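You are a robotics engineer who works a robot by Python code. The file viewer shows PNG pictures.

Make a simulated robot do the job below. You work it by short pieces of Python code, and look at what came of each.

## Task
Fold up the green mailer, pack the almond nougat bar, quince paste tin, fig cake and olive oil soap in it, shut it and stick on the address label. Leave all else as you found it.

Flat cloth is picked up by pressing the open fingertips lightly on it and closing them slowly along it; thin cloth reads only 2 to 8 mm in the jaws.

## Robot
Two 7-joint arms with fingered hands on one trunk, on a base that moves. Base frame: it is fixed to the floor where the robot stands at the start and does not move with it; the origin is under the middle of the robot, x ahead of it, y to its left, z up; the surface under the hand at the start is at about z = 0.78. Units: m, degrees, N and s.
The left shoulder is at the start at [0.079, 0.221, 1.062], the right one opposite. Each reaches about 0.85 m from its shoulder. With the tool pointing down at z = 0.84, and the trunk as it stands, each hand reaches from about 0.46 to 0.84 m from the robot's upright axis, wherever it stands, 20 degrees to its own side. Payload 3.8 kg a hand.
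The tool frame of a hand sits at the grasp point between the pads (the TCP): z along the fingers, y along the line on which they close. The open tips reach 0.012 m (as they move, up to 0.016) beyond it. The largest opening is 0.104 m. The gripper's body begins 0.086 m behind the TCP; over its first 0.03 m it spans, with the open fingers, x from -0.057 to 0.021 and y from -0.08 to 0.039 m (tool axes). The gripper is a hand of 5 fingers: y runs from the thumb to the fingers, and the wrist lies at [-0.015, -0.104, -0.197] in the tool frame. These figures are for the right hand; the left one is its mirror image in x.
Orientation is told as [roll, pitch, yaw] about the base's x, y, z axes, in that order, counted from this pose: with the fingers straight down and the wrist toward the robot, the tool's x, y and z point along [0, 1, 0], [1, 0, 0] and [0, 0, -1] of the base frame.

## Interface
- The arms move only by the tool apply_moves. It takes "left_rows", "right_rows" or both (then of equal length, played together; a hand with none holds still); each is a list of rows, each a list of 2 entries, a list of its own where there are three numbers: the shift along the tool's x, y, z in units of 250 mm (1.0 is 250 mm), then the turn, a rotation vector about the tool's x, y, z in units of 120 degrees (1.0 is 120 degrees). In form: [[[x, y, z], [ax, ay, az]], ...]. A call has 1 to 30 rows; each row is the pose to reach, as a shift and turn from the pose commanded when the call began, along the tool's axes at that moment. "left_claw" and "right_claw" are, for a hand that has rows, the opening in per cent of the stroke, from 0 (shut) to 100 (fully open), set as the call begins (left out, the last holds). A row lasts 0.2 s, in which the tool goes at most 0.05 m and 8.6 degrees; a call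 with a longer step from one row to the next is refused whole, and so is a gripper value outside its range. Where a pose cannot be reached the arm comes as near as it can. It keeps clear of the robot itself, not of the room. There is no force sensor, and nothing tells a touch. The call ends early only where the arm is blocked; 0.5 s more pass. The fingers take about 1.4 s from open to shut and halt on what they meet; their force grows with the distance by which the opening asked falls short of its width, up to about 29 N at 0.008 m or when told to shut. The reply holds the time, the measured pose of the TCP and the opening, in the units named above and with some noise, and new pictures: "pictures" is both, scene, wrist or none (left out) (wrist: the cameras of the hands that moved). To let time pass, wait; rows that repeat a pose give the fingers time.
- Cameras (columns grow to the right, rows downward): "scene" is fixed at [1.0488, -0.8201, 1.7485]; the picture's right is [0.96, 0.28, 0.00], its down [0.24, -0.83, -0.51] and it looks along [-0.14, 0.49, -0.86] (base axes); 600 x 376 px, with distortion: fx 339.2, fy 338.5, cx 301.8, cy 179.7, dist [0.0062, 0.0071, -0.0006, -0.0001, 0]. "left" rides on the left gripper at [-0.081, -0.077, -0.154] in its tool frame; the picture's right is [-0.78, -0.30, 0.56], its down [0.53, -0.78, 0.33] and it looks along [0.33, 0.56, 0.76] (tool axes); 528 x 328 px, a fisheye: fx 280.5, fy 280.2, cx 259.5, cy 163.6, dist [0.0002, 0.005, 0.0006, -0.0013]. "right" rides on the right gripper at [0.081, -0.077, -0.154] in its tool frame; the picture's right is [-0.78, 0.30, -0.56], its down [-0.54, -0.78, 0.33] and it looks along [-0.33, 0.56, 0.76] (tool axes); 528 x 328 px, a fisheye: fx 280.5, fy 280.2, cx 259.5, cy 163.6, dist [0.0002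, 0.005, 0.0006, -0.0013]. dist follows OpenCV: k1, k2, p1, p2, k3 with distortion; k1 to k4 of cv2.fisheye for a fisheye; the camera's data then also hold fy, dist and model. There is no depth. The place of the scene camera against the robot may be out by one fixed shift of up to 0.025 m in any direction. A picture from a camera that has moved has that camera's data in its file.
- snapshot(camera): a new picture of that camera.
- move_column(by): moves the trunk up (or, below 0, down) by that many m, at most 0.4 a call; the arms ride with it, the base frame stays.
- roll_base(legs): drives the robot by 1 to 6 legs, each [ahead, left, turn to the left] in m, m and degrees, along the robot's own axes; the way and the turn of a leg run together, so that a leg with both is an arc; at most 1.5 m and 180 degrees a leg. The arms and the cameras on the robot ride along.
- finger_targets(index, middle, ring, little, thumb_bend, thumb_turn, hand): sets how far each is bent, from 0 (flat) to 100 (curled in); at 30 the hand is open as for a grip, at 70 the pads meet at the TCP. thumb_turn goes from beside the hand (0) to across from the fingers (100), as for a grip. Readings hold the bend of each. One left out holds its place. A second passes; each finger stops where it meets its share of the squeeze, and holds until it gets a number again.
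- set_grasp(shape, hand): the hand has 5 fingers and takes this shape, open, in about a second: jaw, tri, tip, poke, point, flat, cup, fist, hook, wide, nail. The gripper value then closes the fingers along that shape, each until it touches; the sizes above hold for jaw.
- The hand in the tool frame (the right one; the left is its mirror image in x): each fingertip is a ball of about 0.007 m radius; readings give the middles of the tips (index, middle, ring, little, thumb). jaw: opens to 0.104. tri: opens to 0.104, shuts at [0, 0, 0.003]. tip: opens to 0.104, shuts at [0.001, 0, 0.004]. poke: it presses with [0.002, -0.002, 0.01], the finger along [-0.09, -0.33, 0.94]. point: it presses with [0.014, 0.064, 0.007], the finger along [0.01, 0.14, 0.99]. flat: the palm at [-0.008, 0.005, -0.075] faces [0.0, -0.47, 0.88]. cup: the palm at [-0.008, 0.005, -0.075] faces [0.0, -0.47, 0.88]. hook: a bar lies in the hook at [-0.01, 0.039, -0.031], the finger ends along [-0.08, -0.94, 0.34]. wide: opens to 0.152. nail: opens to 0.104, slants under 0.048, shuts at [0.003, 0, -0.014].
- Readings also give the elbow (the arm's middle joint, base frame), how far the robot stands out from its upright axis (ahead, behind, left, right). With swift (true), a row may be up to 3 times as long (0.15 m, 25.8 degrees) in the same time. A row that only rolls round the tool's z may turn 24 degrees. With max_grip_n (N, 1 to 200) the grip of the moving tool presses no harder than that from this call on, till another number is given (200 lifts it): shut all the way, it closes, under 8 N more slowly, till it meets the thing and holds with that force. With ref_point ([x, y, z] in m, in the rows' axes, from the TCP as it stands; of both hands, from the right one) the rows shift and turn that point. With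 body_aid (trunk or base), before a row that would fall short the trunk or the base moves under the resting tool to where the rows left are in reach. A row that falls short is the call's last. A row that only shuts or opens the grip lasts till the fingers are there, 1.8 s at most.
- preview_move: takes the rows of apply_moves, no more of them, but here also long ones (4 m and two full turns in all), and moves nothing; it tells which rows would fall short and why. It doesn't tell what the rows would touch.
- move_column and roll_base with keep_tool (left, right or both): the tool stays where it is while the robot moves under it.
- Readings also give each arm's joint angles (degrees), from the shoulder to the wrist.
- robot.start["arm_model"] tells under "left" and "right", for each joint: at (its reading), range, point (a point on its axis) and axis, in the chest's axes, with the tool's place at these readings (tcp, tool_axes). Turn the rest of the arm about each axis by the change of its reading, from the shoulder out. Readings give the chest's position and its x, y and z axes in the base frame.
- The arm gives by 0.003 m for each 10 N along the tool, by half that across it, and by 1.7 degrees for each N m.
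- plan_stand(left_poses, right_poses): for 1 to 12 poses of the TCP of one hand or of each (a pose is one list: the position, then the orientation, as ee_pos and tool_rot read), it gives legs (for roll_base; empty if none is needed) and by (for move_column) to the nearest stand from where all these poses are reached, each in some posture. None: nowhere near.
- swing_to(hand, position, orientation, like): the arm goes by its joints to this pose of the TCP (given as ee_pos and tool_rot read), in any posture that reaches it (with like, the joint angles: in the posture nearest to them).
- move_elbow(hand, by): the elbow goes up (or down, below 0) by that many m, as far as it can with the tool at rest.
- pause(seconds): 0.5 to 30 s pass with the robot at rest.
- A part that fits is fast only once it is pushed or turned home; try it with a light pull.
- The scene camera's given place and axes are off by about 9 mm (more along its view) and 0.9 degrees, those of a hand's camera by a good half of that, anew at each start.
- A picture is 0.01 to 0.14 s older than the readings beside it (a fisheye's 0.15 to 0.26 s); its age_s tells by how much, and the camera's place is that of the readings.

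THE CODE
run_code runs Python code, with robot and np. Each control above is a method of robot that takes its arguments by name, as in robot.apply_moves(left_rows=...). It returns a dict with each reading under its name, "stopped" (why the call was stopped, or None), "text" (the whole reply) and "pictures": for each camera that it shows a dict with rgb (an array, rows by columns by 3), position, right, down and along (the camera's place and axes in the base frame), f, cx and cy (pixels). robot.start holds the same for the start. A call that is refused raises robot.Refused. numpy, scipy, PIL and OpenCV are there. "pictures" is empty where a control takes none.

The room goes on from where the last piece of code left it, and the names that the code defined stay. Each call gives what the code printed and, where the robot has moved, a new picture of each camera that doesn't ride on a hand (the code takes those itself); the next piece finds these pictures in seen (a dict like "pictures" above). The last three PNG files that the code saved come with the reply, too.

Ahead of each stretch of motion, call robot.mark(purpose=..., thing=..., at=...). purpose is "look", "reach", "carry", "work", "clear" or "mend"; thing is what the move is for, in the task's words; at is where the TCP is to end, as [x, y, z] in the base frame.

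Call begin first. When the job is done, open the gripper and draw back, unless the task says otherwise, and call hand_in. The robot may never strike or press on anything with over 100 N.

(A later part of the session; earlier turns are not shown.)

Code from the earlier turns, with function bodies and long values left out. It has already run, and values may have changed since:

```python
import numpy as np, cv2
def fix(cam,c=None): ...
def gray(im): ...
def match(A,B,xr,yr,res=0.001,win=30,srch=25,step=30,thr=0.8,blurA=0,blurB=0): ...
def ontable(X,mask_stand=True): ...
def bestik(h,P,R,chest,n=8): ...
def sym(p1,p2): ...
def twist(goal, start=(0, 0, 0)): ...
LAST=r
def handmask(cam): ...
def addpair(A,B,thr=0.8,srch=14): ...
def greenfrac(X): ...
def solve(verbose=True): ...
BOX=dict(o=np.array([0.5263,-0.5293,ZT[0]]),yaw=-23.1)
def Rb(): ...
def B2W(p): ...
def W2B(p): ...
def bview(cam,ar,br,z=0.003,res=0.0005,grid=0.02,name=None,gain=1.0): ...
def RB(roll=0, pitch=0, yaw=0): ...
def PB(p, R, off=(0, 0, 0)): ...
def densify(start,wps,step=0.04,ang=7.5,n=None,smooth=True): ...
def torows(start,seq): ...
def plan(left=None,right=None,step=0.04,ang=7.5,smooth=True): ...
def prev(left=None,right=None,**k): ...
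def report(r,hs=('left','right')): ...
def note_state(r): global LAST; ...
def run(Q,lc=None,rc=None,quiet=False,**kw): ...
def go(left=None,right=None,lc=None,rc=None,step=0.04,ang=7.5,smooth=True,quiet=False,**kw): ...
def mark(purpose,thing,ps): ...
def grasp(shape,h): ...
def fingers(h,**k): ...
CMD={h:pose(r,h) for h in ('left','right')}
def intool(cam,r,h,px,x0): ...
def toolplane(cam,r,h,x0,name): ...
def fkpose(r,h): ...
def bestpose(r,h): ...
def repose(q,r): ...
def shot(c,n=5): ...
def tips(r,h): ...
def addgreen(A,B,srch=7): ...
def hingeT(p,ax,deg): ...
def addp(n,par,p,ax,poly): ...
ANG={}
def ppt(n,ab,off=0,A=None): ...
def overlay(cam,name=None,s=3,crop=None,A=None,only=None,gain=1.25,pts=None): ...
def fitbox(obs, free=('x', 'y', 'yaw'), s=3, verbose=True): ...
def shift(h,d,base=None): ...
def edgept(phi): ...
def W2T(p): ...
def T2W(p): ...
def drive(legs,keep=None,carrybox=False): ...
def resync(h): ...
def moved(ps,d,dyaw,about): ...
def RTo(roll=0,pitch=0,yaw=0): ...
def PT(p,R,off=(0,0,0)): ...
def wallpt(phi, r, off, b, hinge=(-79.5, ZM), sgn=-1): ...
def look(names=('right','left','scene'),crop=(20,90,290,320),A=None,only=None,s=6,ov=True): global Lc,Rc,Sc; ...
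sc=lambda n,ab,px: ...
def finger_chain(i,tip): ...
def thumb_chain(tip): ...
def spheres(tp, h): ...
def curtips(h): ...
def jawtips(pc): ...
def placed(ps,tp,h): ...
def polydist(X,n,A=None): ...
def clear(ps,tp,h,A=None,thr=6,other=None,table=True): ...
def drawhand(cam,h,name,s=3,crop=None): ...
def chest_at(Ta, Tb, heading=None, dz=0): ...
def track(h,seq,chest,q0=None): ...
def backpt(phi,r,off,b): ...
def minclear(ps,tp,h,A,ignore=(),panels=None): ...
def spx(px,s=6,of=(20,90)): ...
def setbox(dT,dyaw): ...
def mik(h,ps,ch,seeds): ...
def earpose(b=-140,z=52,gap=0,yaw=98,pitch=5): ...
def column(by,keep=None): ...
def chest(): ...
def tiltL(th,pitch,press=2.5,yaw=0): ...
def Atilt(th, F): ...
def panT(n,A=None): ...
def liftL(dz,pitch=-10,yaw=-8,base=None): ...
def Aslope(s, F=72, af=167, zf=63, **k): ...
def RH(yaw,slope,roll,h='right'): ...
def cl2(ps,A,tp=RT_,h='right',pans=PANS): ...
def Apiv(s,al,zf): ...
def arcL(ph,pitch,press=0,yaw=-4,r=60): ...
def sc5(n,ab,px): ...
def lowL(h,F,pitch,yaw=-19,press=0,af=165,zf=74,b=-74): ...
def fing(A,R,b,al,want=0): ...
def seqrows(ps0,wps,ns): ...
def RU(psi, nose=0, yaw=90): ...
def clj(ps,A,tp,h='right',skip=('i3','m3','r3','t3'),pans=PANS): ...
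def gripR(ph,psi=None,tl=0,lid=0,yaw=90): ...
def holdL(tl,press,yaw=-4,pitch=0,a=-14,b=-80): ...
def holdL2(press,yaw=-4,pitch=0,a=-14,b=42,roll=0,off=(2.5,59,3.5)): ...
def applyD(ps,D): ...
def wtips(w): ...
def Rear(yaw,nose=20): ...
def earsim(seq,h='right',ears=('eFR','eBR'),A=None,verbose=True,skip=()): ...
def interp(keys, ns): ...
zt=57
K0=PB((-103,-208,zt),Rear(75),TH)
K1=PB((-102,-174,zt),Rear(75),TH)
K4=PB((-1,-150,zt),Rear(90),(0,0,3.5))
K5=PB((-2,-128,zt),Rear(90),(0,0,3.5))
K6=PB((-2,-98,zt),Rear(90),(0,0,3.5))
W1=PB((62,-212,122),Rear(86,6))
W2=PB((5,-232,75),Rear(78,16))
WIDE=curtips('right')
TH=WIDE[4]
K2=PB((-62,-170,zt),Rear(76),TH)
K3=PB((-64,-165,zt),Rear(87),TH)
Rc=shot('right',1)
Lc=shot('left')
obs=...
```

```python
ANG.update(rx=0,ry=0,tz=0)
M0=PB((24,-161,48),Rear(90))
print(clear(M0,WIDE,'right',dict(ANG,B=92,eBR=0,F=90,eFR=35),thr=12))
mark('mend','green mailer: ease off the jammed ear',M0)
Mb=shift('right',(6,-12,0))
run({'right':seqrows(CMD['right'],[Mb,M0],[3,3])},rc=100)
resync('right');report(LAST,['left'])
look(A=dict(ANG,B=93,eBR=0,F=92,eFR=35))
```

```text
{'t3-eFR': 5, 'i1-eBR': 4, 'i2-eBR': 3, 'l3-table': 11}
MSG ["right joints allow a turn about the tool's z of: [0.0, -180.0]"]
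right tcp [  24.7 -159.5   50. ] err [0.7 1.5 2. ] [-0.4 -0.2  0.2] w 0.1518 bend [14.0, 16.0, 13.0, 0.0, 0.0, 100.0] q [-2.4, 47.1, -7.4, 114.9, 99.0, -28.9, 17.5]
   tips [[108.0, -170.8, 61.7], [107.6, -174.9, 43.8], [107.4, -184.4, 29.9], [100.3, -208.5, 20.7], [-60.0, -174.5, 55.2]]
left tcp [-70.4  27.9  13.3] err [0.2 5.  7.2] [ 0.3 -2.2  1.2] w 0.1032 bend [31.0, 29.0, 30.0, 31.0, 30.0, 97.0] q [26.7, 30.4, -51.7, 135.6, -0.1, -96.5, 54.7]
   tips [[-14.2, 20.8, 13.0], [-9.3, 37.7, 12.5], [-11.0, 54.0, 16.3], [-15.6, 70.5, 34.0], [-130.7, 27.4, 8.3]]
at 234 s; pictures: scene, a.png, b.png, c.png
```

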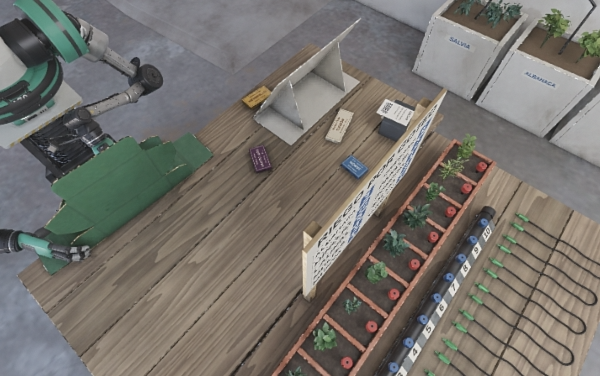

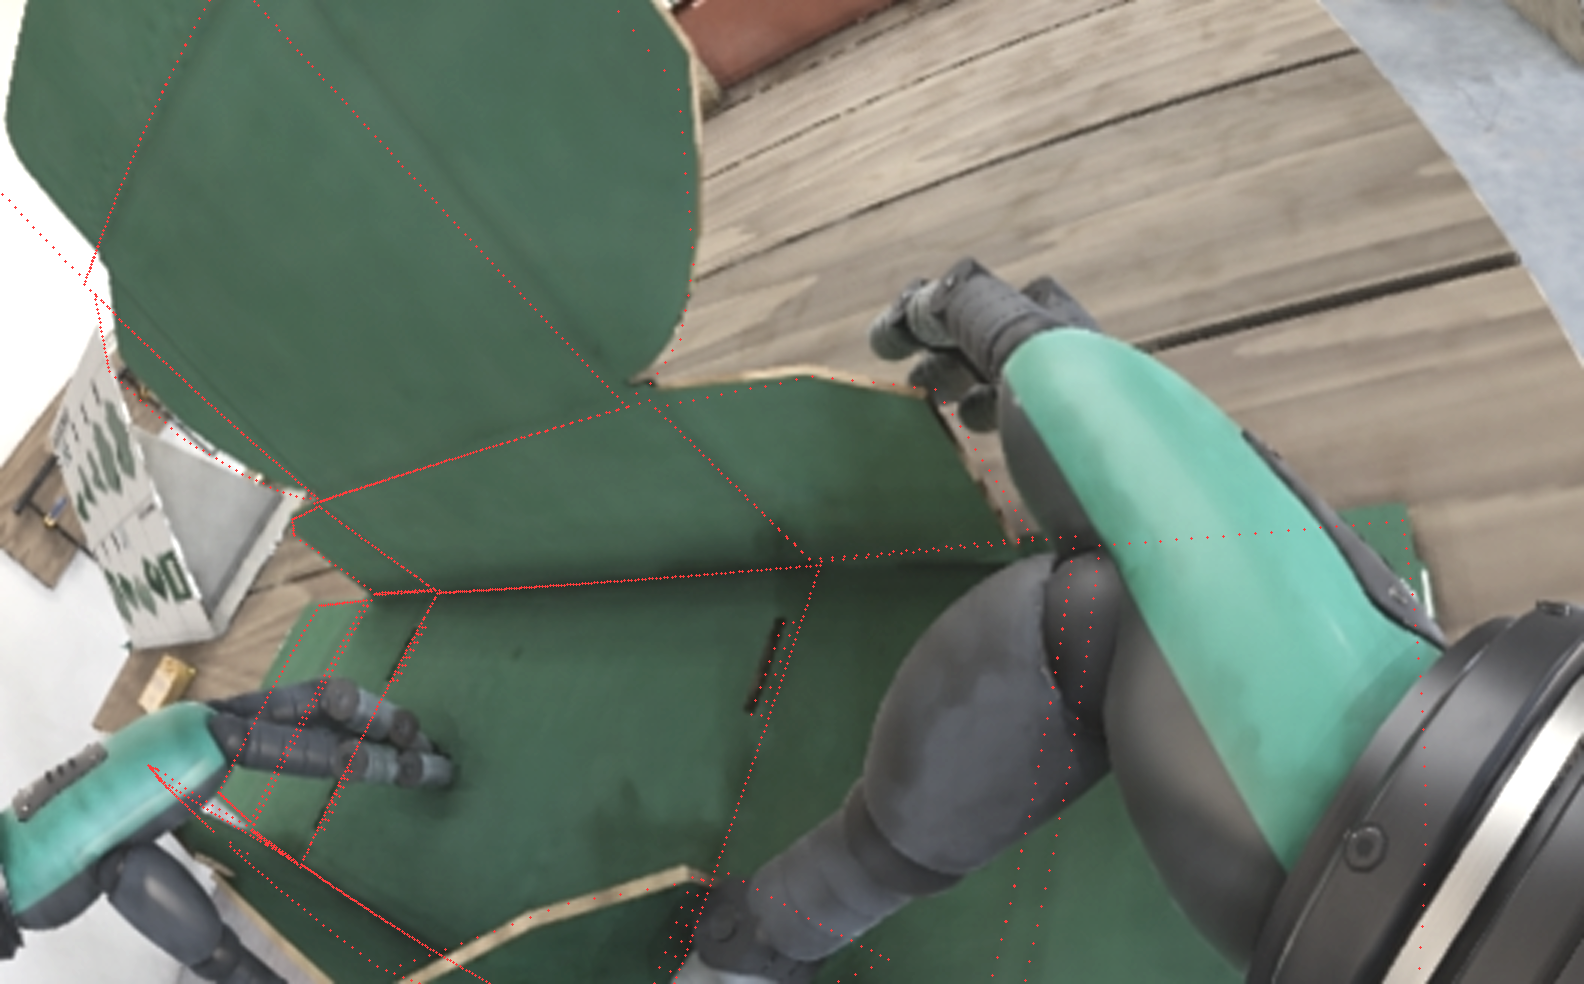

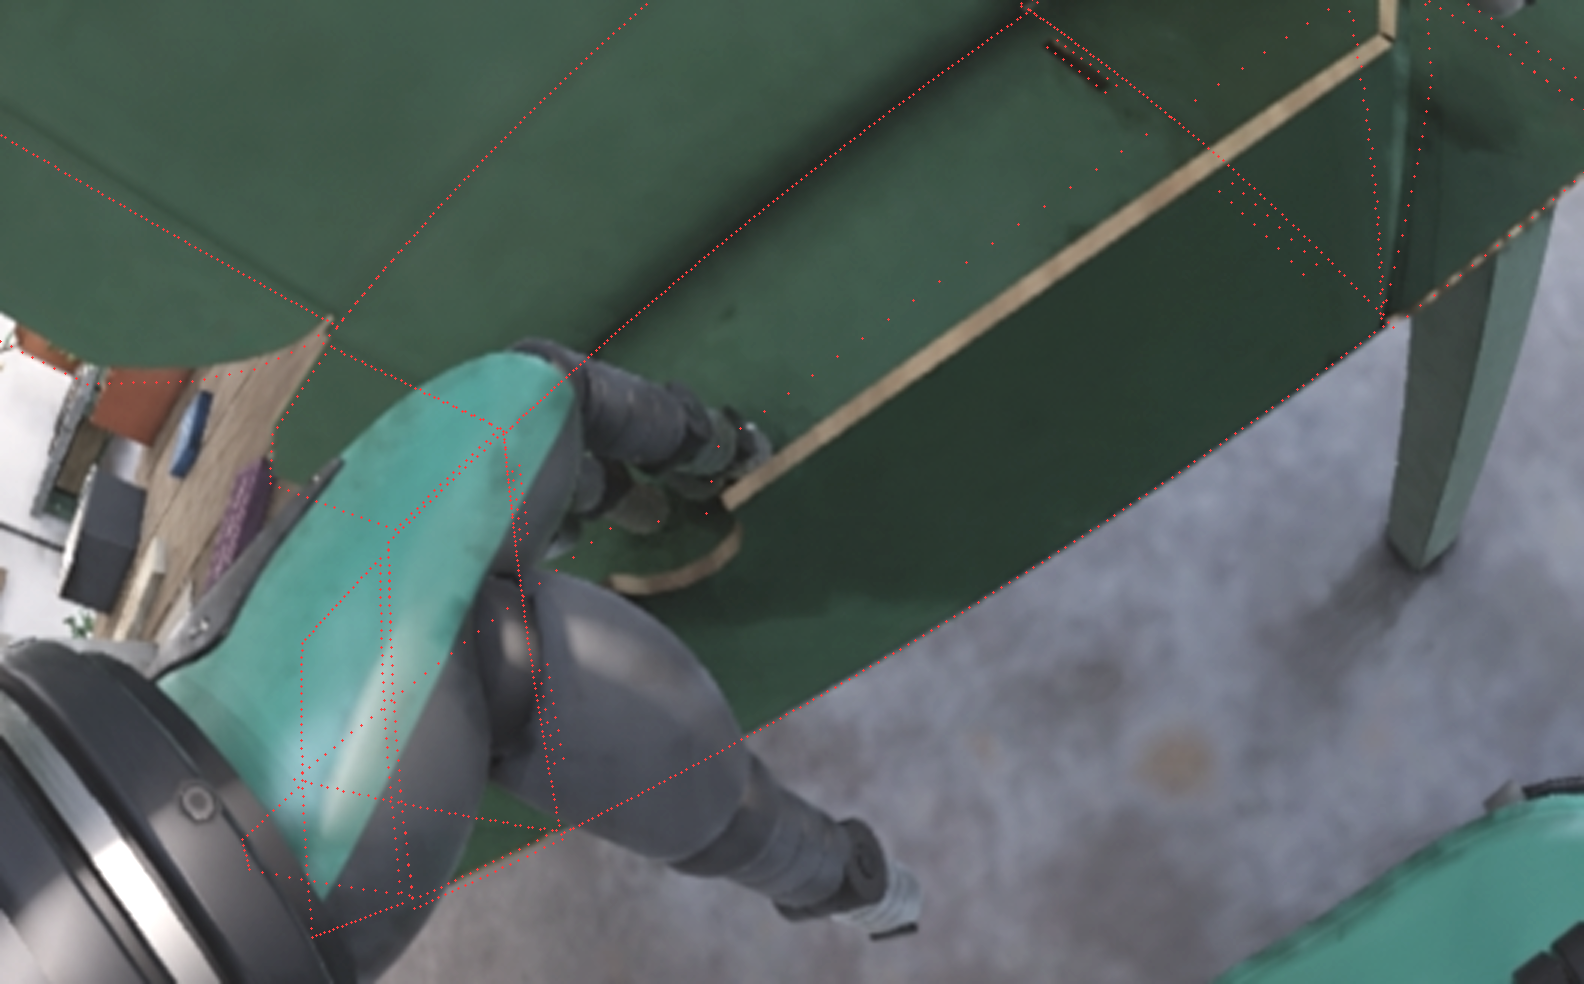

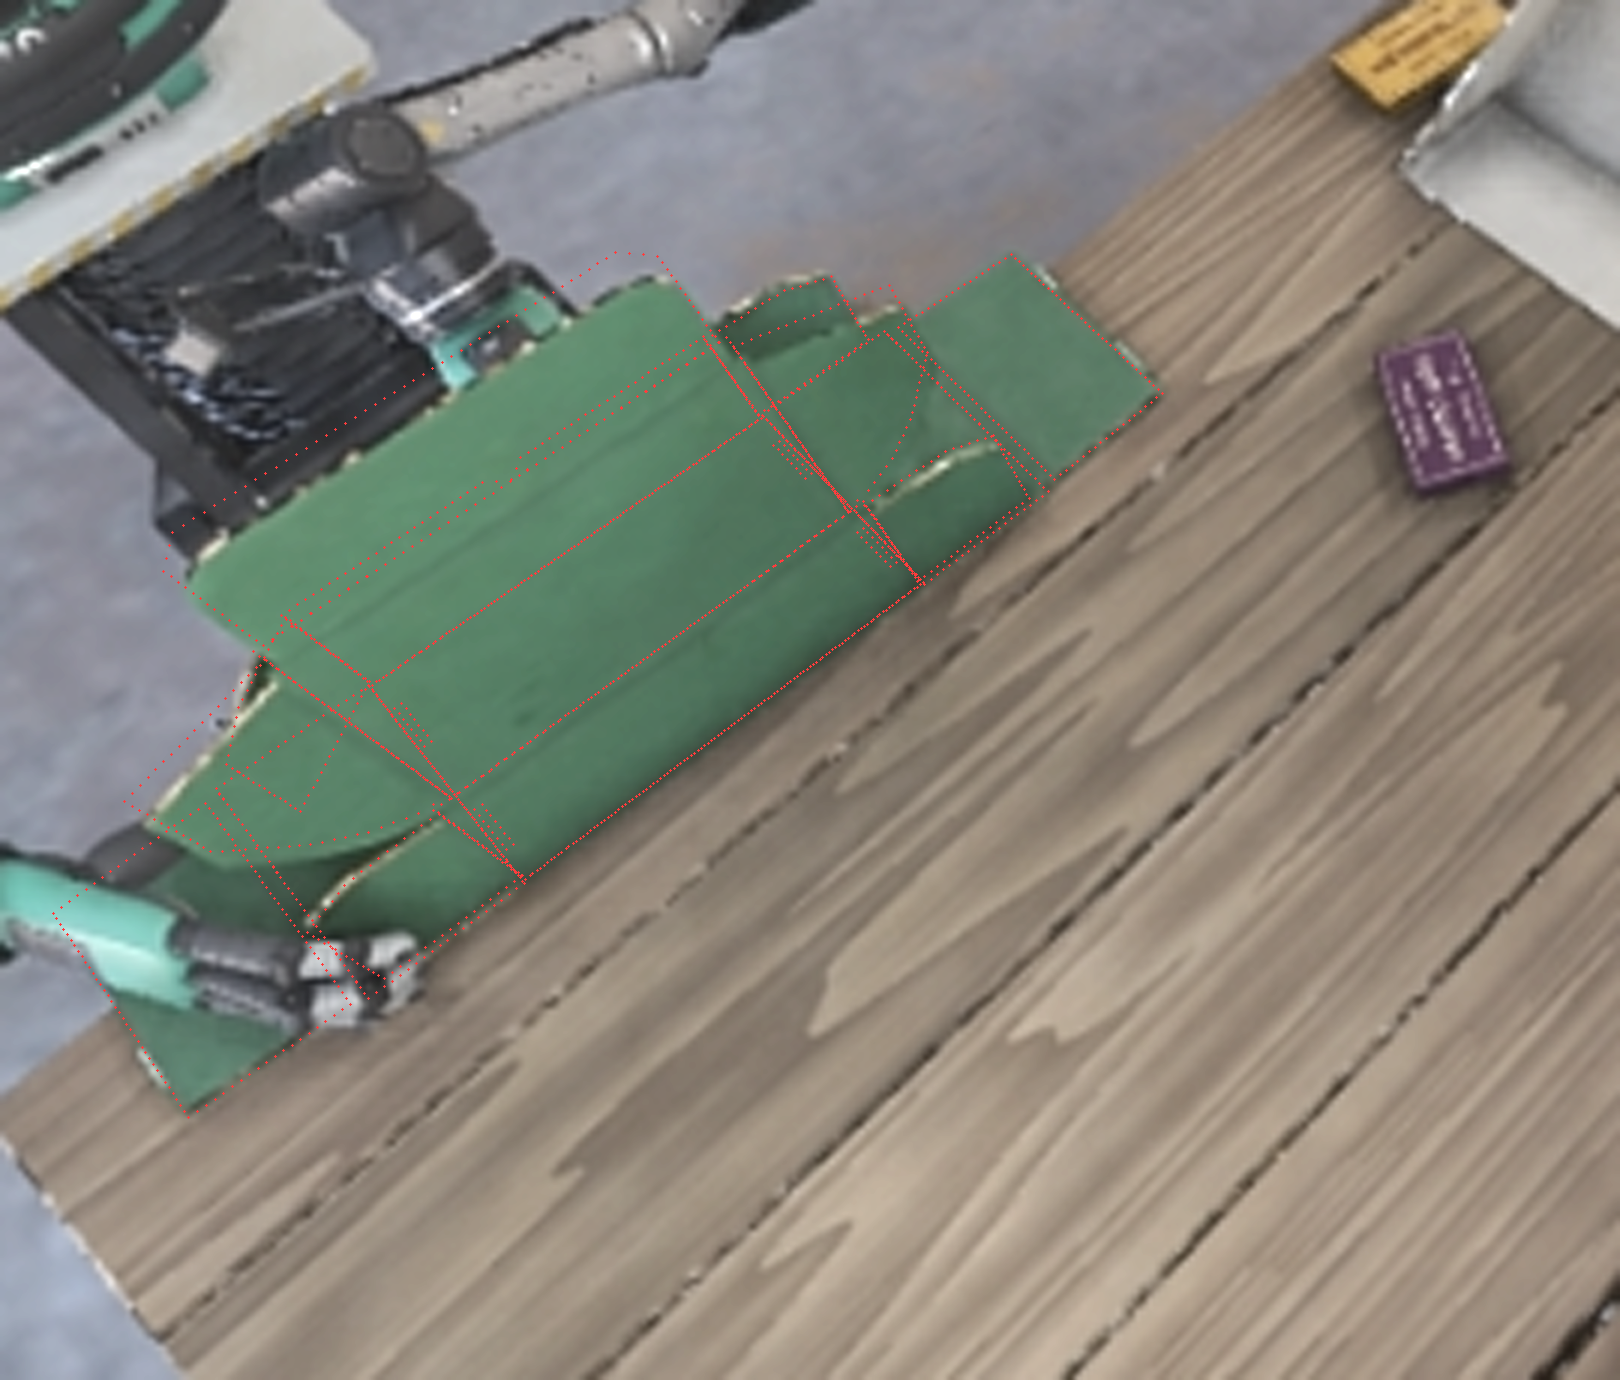

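```python
obs=[(Rc,'eBR',(160,-120.5),(655,383)),(Rc,'eBR',(157,-170),(805,372)),(Rc,'eBR',(145,-196),(925,395)),(Rc,'dR',(230,-187),(693,52)),(Rc,'base',(58,-117.5),(781,620)),(Rc,'base',(26,-117.5),(750,712)),(Rc,'base',(-58,117.5),(316,828)),
(Rc,'iR',(74,-295),(1405,505)),(Rc,'eFR',(-158,-170),(533,914)),(Rc,'eFR',(-146,-196),(688,870)),(Rc,'iL',(74,295),(308,605)),
(Lc,'F',(-163,-120.5),(1388,38)),(Lc,'F',(-163,-11),(728,503)),(Lc,'base',(58,-117.5),(1047,45)),(Lc,'base',(26,-117.5),(1106,89)),(Lc,'lid',(165,112),(331,318)),
sc('iR',(74,-295),(188,1113)),sc('iL',(74,295),(1165,392)),sc('iL',(-74,295),(1012,255)),sc('dR',(286,-187),(146,822)),sc('dL',(286,187),(903,307))]
ANG.update(eFR=40,eBR=5,B=90,F=86)
fitbox(obs,free=('x','y','yaw','F','B','lid','eFR','eBR'))
print(W2T(BOX['o']));report(LAST)
print(curtips('right').round())
def btips(b):
    xs=[0,15,30,46,56,70]
    tb={0:[(11.6,96.2,-23.8),(6,81.5,-11.5),(6,59,3.5),(6,38,4),(6,25,4),(6,6,4)],
        1:[(-11,98,-22),(-11,82.5,-10.5),(-11,59,4),(-11,38,4),(-11,25,4),(-11,6,4)],
        2:[(-30,94,-26),(-29,80,-14),(-28,60,0),(-28,39,0),(-27,26,0),(-27,7,0)],
        3:[(-49,77,-43),(-46,68,-29),(-43,57,-19),(-43,38,-15),(-42,26,-13),(-42,10,-12)],
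        4:[(0,-83,-12),(0,-72,-5),(0,-59,2),(0,-38,3),(0,-25,3),(0,-7,3)]}
    return np.array([[np.interp(b[i],xs,[t[k] for t in tb[i]]) for k in range(3)] for i in range(5)])
def interpb(keys,ns):
    out=[(keys[0][0],btips(keys[0][1]))]
    for (a,wa),(b,wb),n in zip(keys[:-1],keys[1:],ns):
        for i,p in enumerate(seqrows(a,[b],[n])):out.append((p,btips(np.array(wa)+(np.array(wb)-np.array(wa))*(i+1)/n)))
    return out
b0=(14,16,13,0,0);b1=(14,18,42,46,0);b2=(52,52,56,56,54)
N1=PB((-1,-153,47),Rear(90));N2=PB((-2,-101,50),Rear(90))
earsim(interpb([(CMD['right'],b0),(CMD['right'],b1),(N1,b1),(N1,b2),(N2,b2)],[4,4,5,6]),A=dict(ANG,eFR=20));
```

```text
{'x': 349.4, 'y': -480.4, 'yaw': -26.7, 'F': 85.4, 'B': 88.3, 'lid': -2.1, 'eFR': 39.4, 'eBR': 6.2} res px [1.6, 2.1, 0.3, -0.1, -0.6, -0.0, 0.8, 4.7, 0.9, 0.2, 0.7, -0.1, 1.6, 0.1, -4.0, 3.2, -0.4, 1.1, -1.0, -0.3, 2.8, 0.9, -0.2, -2.5, 0.6, -0.4, -0.3, 0.3, -0.6, 0.5, -0.2, -0.8, 1.1, 0.6, -0.4, -0.5, -0.2, -0.6, 0.2, 0.2, 1.0, -1.5]
[-181.95490979  -24.40834033    0.        ]
left tcp [-70.3  26.8  13.3] err [0.2 5.  7.2] [ 0.3 -2.2  1.2] w 0.1032 bend [31.0, 29.0, 30.0, 31.0, 30.0, 97.0] q [26.7, 30.4, -51.7, 135.6, -0.1, -96.5, 54.7]
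   tips [[-14.2, 19.3, 13.0], [-9.1, 36.2, 12.5], [-10.7, 52.5, 16.3], [-15.2, 69.0, 34.0], [-130.6, 26.6, 8.3]]
right tcp [  23.6 -161.3   50. ] err [ 0.4 -0.3 -0. ] [-0.1  0.   0. ] w 0.1518 bend [14.0, 16.0, 13.0, 0.0, 0.0, 100.0] q [-2.4, 47.1, -7.4, 114.9, 99.0, -28.9, 17.5]
   tips [[106.8, -173.1, 61.7], [106.5, -177.1, 43.8], [106.2, -186.6, 29.9], [99.0, -210.7, 20.7], [-61.2, -175.7, 55.2]]
[[  6.  84. -15.]
 [-12.  83. -13.]
 [-28.  83. -17.]
 [-45.  76. -36.]
 [ -0. -84. -16.]]
[23.0, -161.0, 50.0] [35, 't3 r55 side-1', np.float64(6.227598967131301), ''] {}
[23.0, -161.0, 50.0] [35, '', np.float64(6.227598967131301), ''] {}
[23.0, -161.0, 50.0] [35, '', np.float64(6.227598967131301), ''] {}
[23.0, -161.0, 50.0] [35, '', np.float64(14.2275989671313), 'r3 r49 side-1'] {'l3-oR': 6}
[23.0, -161.0, 50.0] [35, '', np.float64(24.2275989671313), 'r3 r51 side-1'] {'l3-oR': 5}
[17.0, -159.0, 49.0] [35, '', np.float64(31.2275989671313), 'r3 r51 side-1'] {'l3-oR': 4, 'l3-table': 7}
[11.0, -157.0, 49.0] [35, '', np.float64(38.2275989671313), 'r3 r51 side-1'] {'l3-oR': 3, 'l3-table': 6}
[5.0, -155.0, 48.0] [35, '', np.float64(44.2275989671313), 'r3 r53 side-1'] {'l2-oR': 6, 'l3-oR': 2, 'l3-table': 5}
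[-1.0, -153.0, 47.0] [35, '', np.float64(50.2275989671313), 'r3 r55 side-1'] {'l2-oR': 5, 'l3-oR': 1, 'l3-table': 4}
[-1.0, -153.0, 47.0] [35, '', np.float64(53.2275989671313), 'r3 r57 side-1'] {'l2-oR': 5, 'l3-oR': 1, 'l3-table': 4}
[-1.0, -153.0, 47.0] [39, 't3 r36 side-1', np.float64(55.2275989671313), 'r3 r60 side-1'] {'l2-oR': 5, 'l3-oR': 2, 'l3-table': 5}
[-1.0, -153.0, 47.0] [54, 't3 r39 side-1', np.float64(62.2275989671313), 'i3 r40 side-1'] {'l2-oR': 5, 'l3-oR': 2, 'l3-table': 5}
[-1.0, -153.0, 47.0] [65, 't3 r49 side-1', np.float64(68.2275989671313), 'i3 r48 side-1'] {'l2-oR': 5, 'l3-oR': 2, 'l3-table': 5}
[-1.0, -153.0, 47.0] [70, 't3 r61 side-1', np.float64(71.2275989671313), 'i3 r57 side-1'] {'l2-oR': 5, 'l3-oR': 2, 'l3-table': 5}
[-1.0, -144.0, 48.0] [78, 't3 r57 side-1', np.float64(80.2275989671313), 'i3 r54 side-1'] {'l2-oR': 5, 'l3-oR': 2, 'l3-table': 5}
[-1.0, -136.0, 48.0] [87, 't3 r54 side-1', np.float64(89.2275989671313), 'i3 r52 side-1'] {'l2-oR': 6, 'l3-oR': 3, 'l3-table': 6}
[-2.0, -127.0, 48.0] [96, 't3 r53 side-1', np.float64(99.2275989671313), 'i3 r51 side-1'] {'l2-oR': 6, 'l3-oR': 3, 'l3-table': 6}
[-2.0, -118.0, 49.0] [106, 't3 r53 side-1', np.float64(108.2275989671313), 'i3 r52 side-1'] {'l2-oR': 7, 'l3-oR': 4, 'l3-table': 7}
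[-2.0, -110.0, 49.0] [114, 't3 r54 side-1', np.float64(117.2275989671313), 'i3 r54 side-1'] {'l3-oR': 4}
[-2.0, -101.0, 50.0] [122, 't3 r57 side-1', np.float64(124.2275989671313), 'i3 r58 side-1'] {'l3-base': 6, 'l3-oR': 5}
at 234 s; pictures: none, as the robot has not moved
```

```python
N1=PB((-1,-158,51),Rear(90))
mark('work','green mailer: fold the right ears in',N1)
fingers('right',ring=42,little=46)
run({'right':seqrows(CMD['right'],[N1],[4])})
look(('right','scene'),A=dict(ANG,eBR=47,eFR=20))
```

```text
right [14.0, 16.0, 42.0, 45.0, 0.0, 100.0] [[6.2, 81.8, -14.8], [-11.7, 83.3, -12.7], [-28.2, 44.5, -0.5], [-42.3, 41.2, -11.8], [-1.8, -83.6, -15.6]]
MSG ["right joints allow a turn about the tool's z of: [0.0, -180.0]"]
right tcp [   0.1 -159.5   48.9] err [ 1.1 -1.5 -2.1] [ 0.1 -0.  -0.5] w 0.1504 bend [14.0, 16.0, 46.0, 46.0, 0.0, 100.0] q [-8.7, 47.8, -4.9, 119.3, 98.7, -26.9, 17.5]
   tips [[81.1, -170.9, 59.5], [82.5, -175.0, 42.0], [37.8, -168.4, 23.3], [40.3, -185.0, 12.4], [-84.4, -173.3, 52.6]]
at 238 s; pictures: scene, a.png, c.png
```

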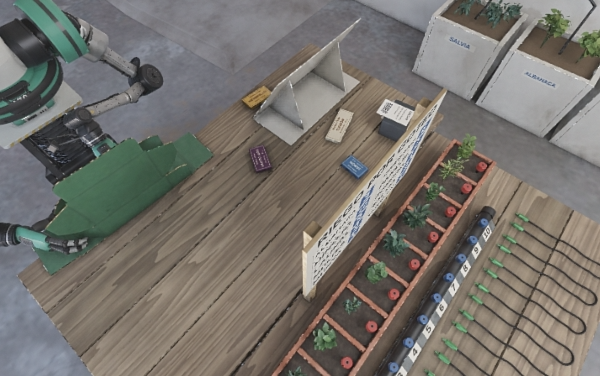

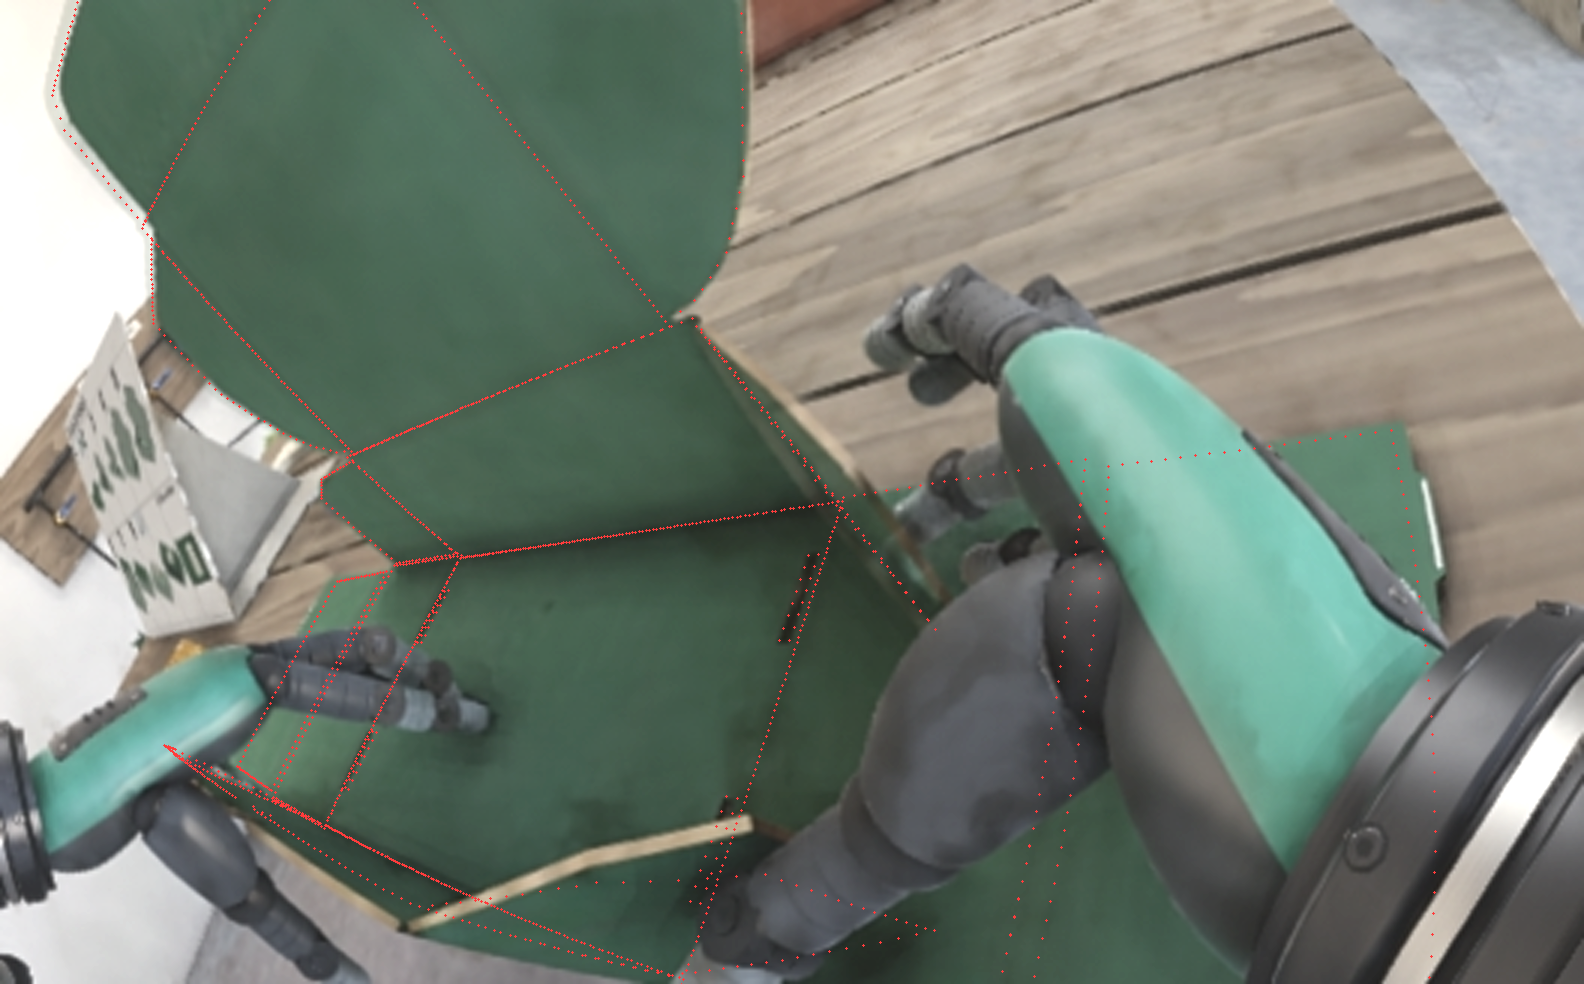

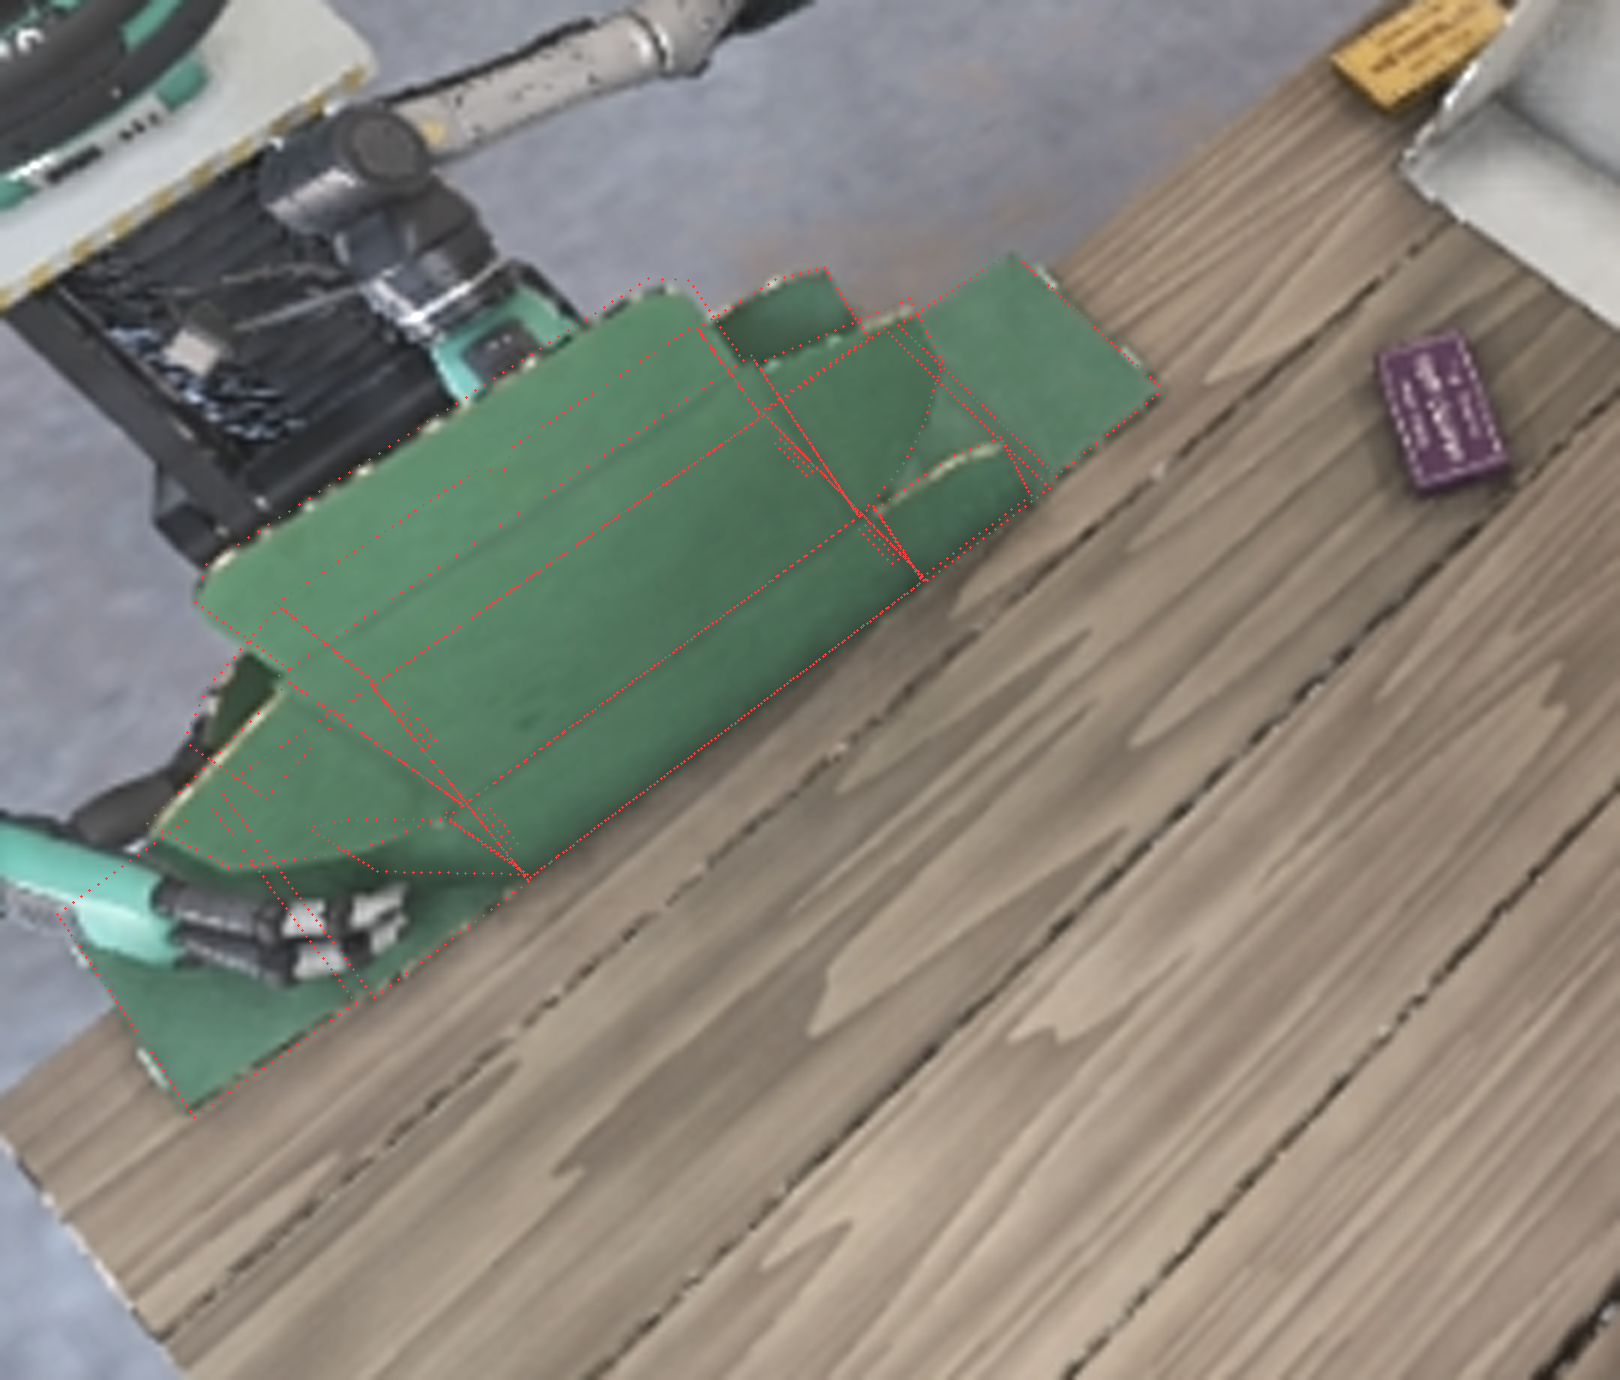

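```python
fingers('right',index=51,middle=51,ring=53,little=53,thumb_bend=52)
Rc=shot('right',1);overlay(Rc,'b.png',A=dict(ANG,eBR=64,eFR=62))
report(LAST,['right'])
t=W2B(tips(LAST,'right'))*1000
if abs(t[0,0]-t[4,0])<70:
    N2=PB((-1,-126,53),Rear(90))
    run({'right':seqrows(CMD['right'],[N2],[4])})
    look(('right','scene'),A=dict(ANG,eBR=100,eFR=98))
```

```text
right [44.0, 43.0, 64.0, 54.0, 52.0, 100.0] [[5.2, 41.0, 2.7], [-11.3, 42.3, 3.6], [-27.2, 17.8, -1.8], [-42.4, 30.3, -12.3], [-6.2, -28.5, 1.8]]
right tcp [  -0.1 -159.9   49.1] err [ 0.9 -1.9 -1.9] [ 0.1  0.1 -0.3] w 0.0552 bend [44.0, 43.0, 64.0, 54.0, 52.0, 100.0] q [-8.7, 47.8, -4.8, 119.3, 98.7, -26.9, 17.5]
   tips [[40.4, -154.9, 53.0], [41.7, -159.7, 37.2], [17.1, -170.0, 24.2], [29.5, -185.2, 13.4], [-29.1, -159.3, 42.8]]
MSG ["right joints allow a turn about the tool's z of: [0.0, 0.0]"]
right tcp [  -0.3 -126.9   51.4] err [ 0.7 -0.9 -1.6] [ 0.2  0.2 -0.3] w 0.0578 bend [48.0, 51.0, 53.0, 53.0, 48.0, 99.0] q [-4.0, 49.0, -12.1, 120.9, 89.6, -22.5, 27.2]
   tips [[33.7, -121.9, 55.8], [30.6, -126.9, 40.3], [28.5, -136.1, 26.2], [30.9, -152.2, 15.6], [-37.5, -123.8, 51.7]]
at 241 s; pictures: scene, b.png, a.png, c.png
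```

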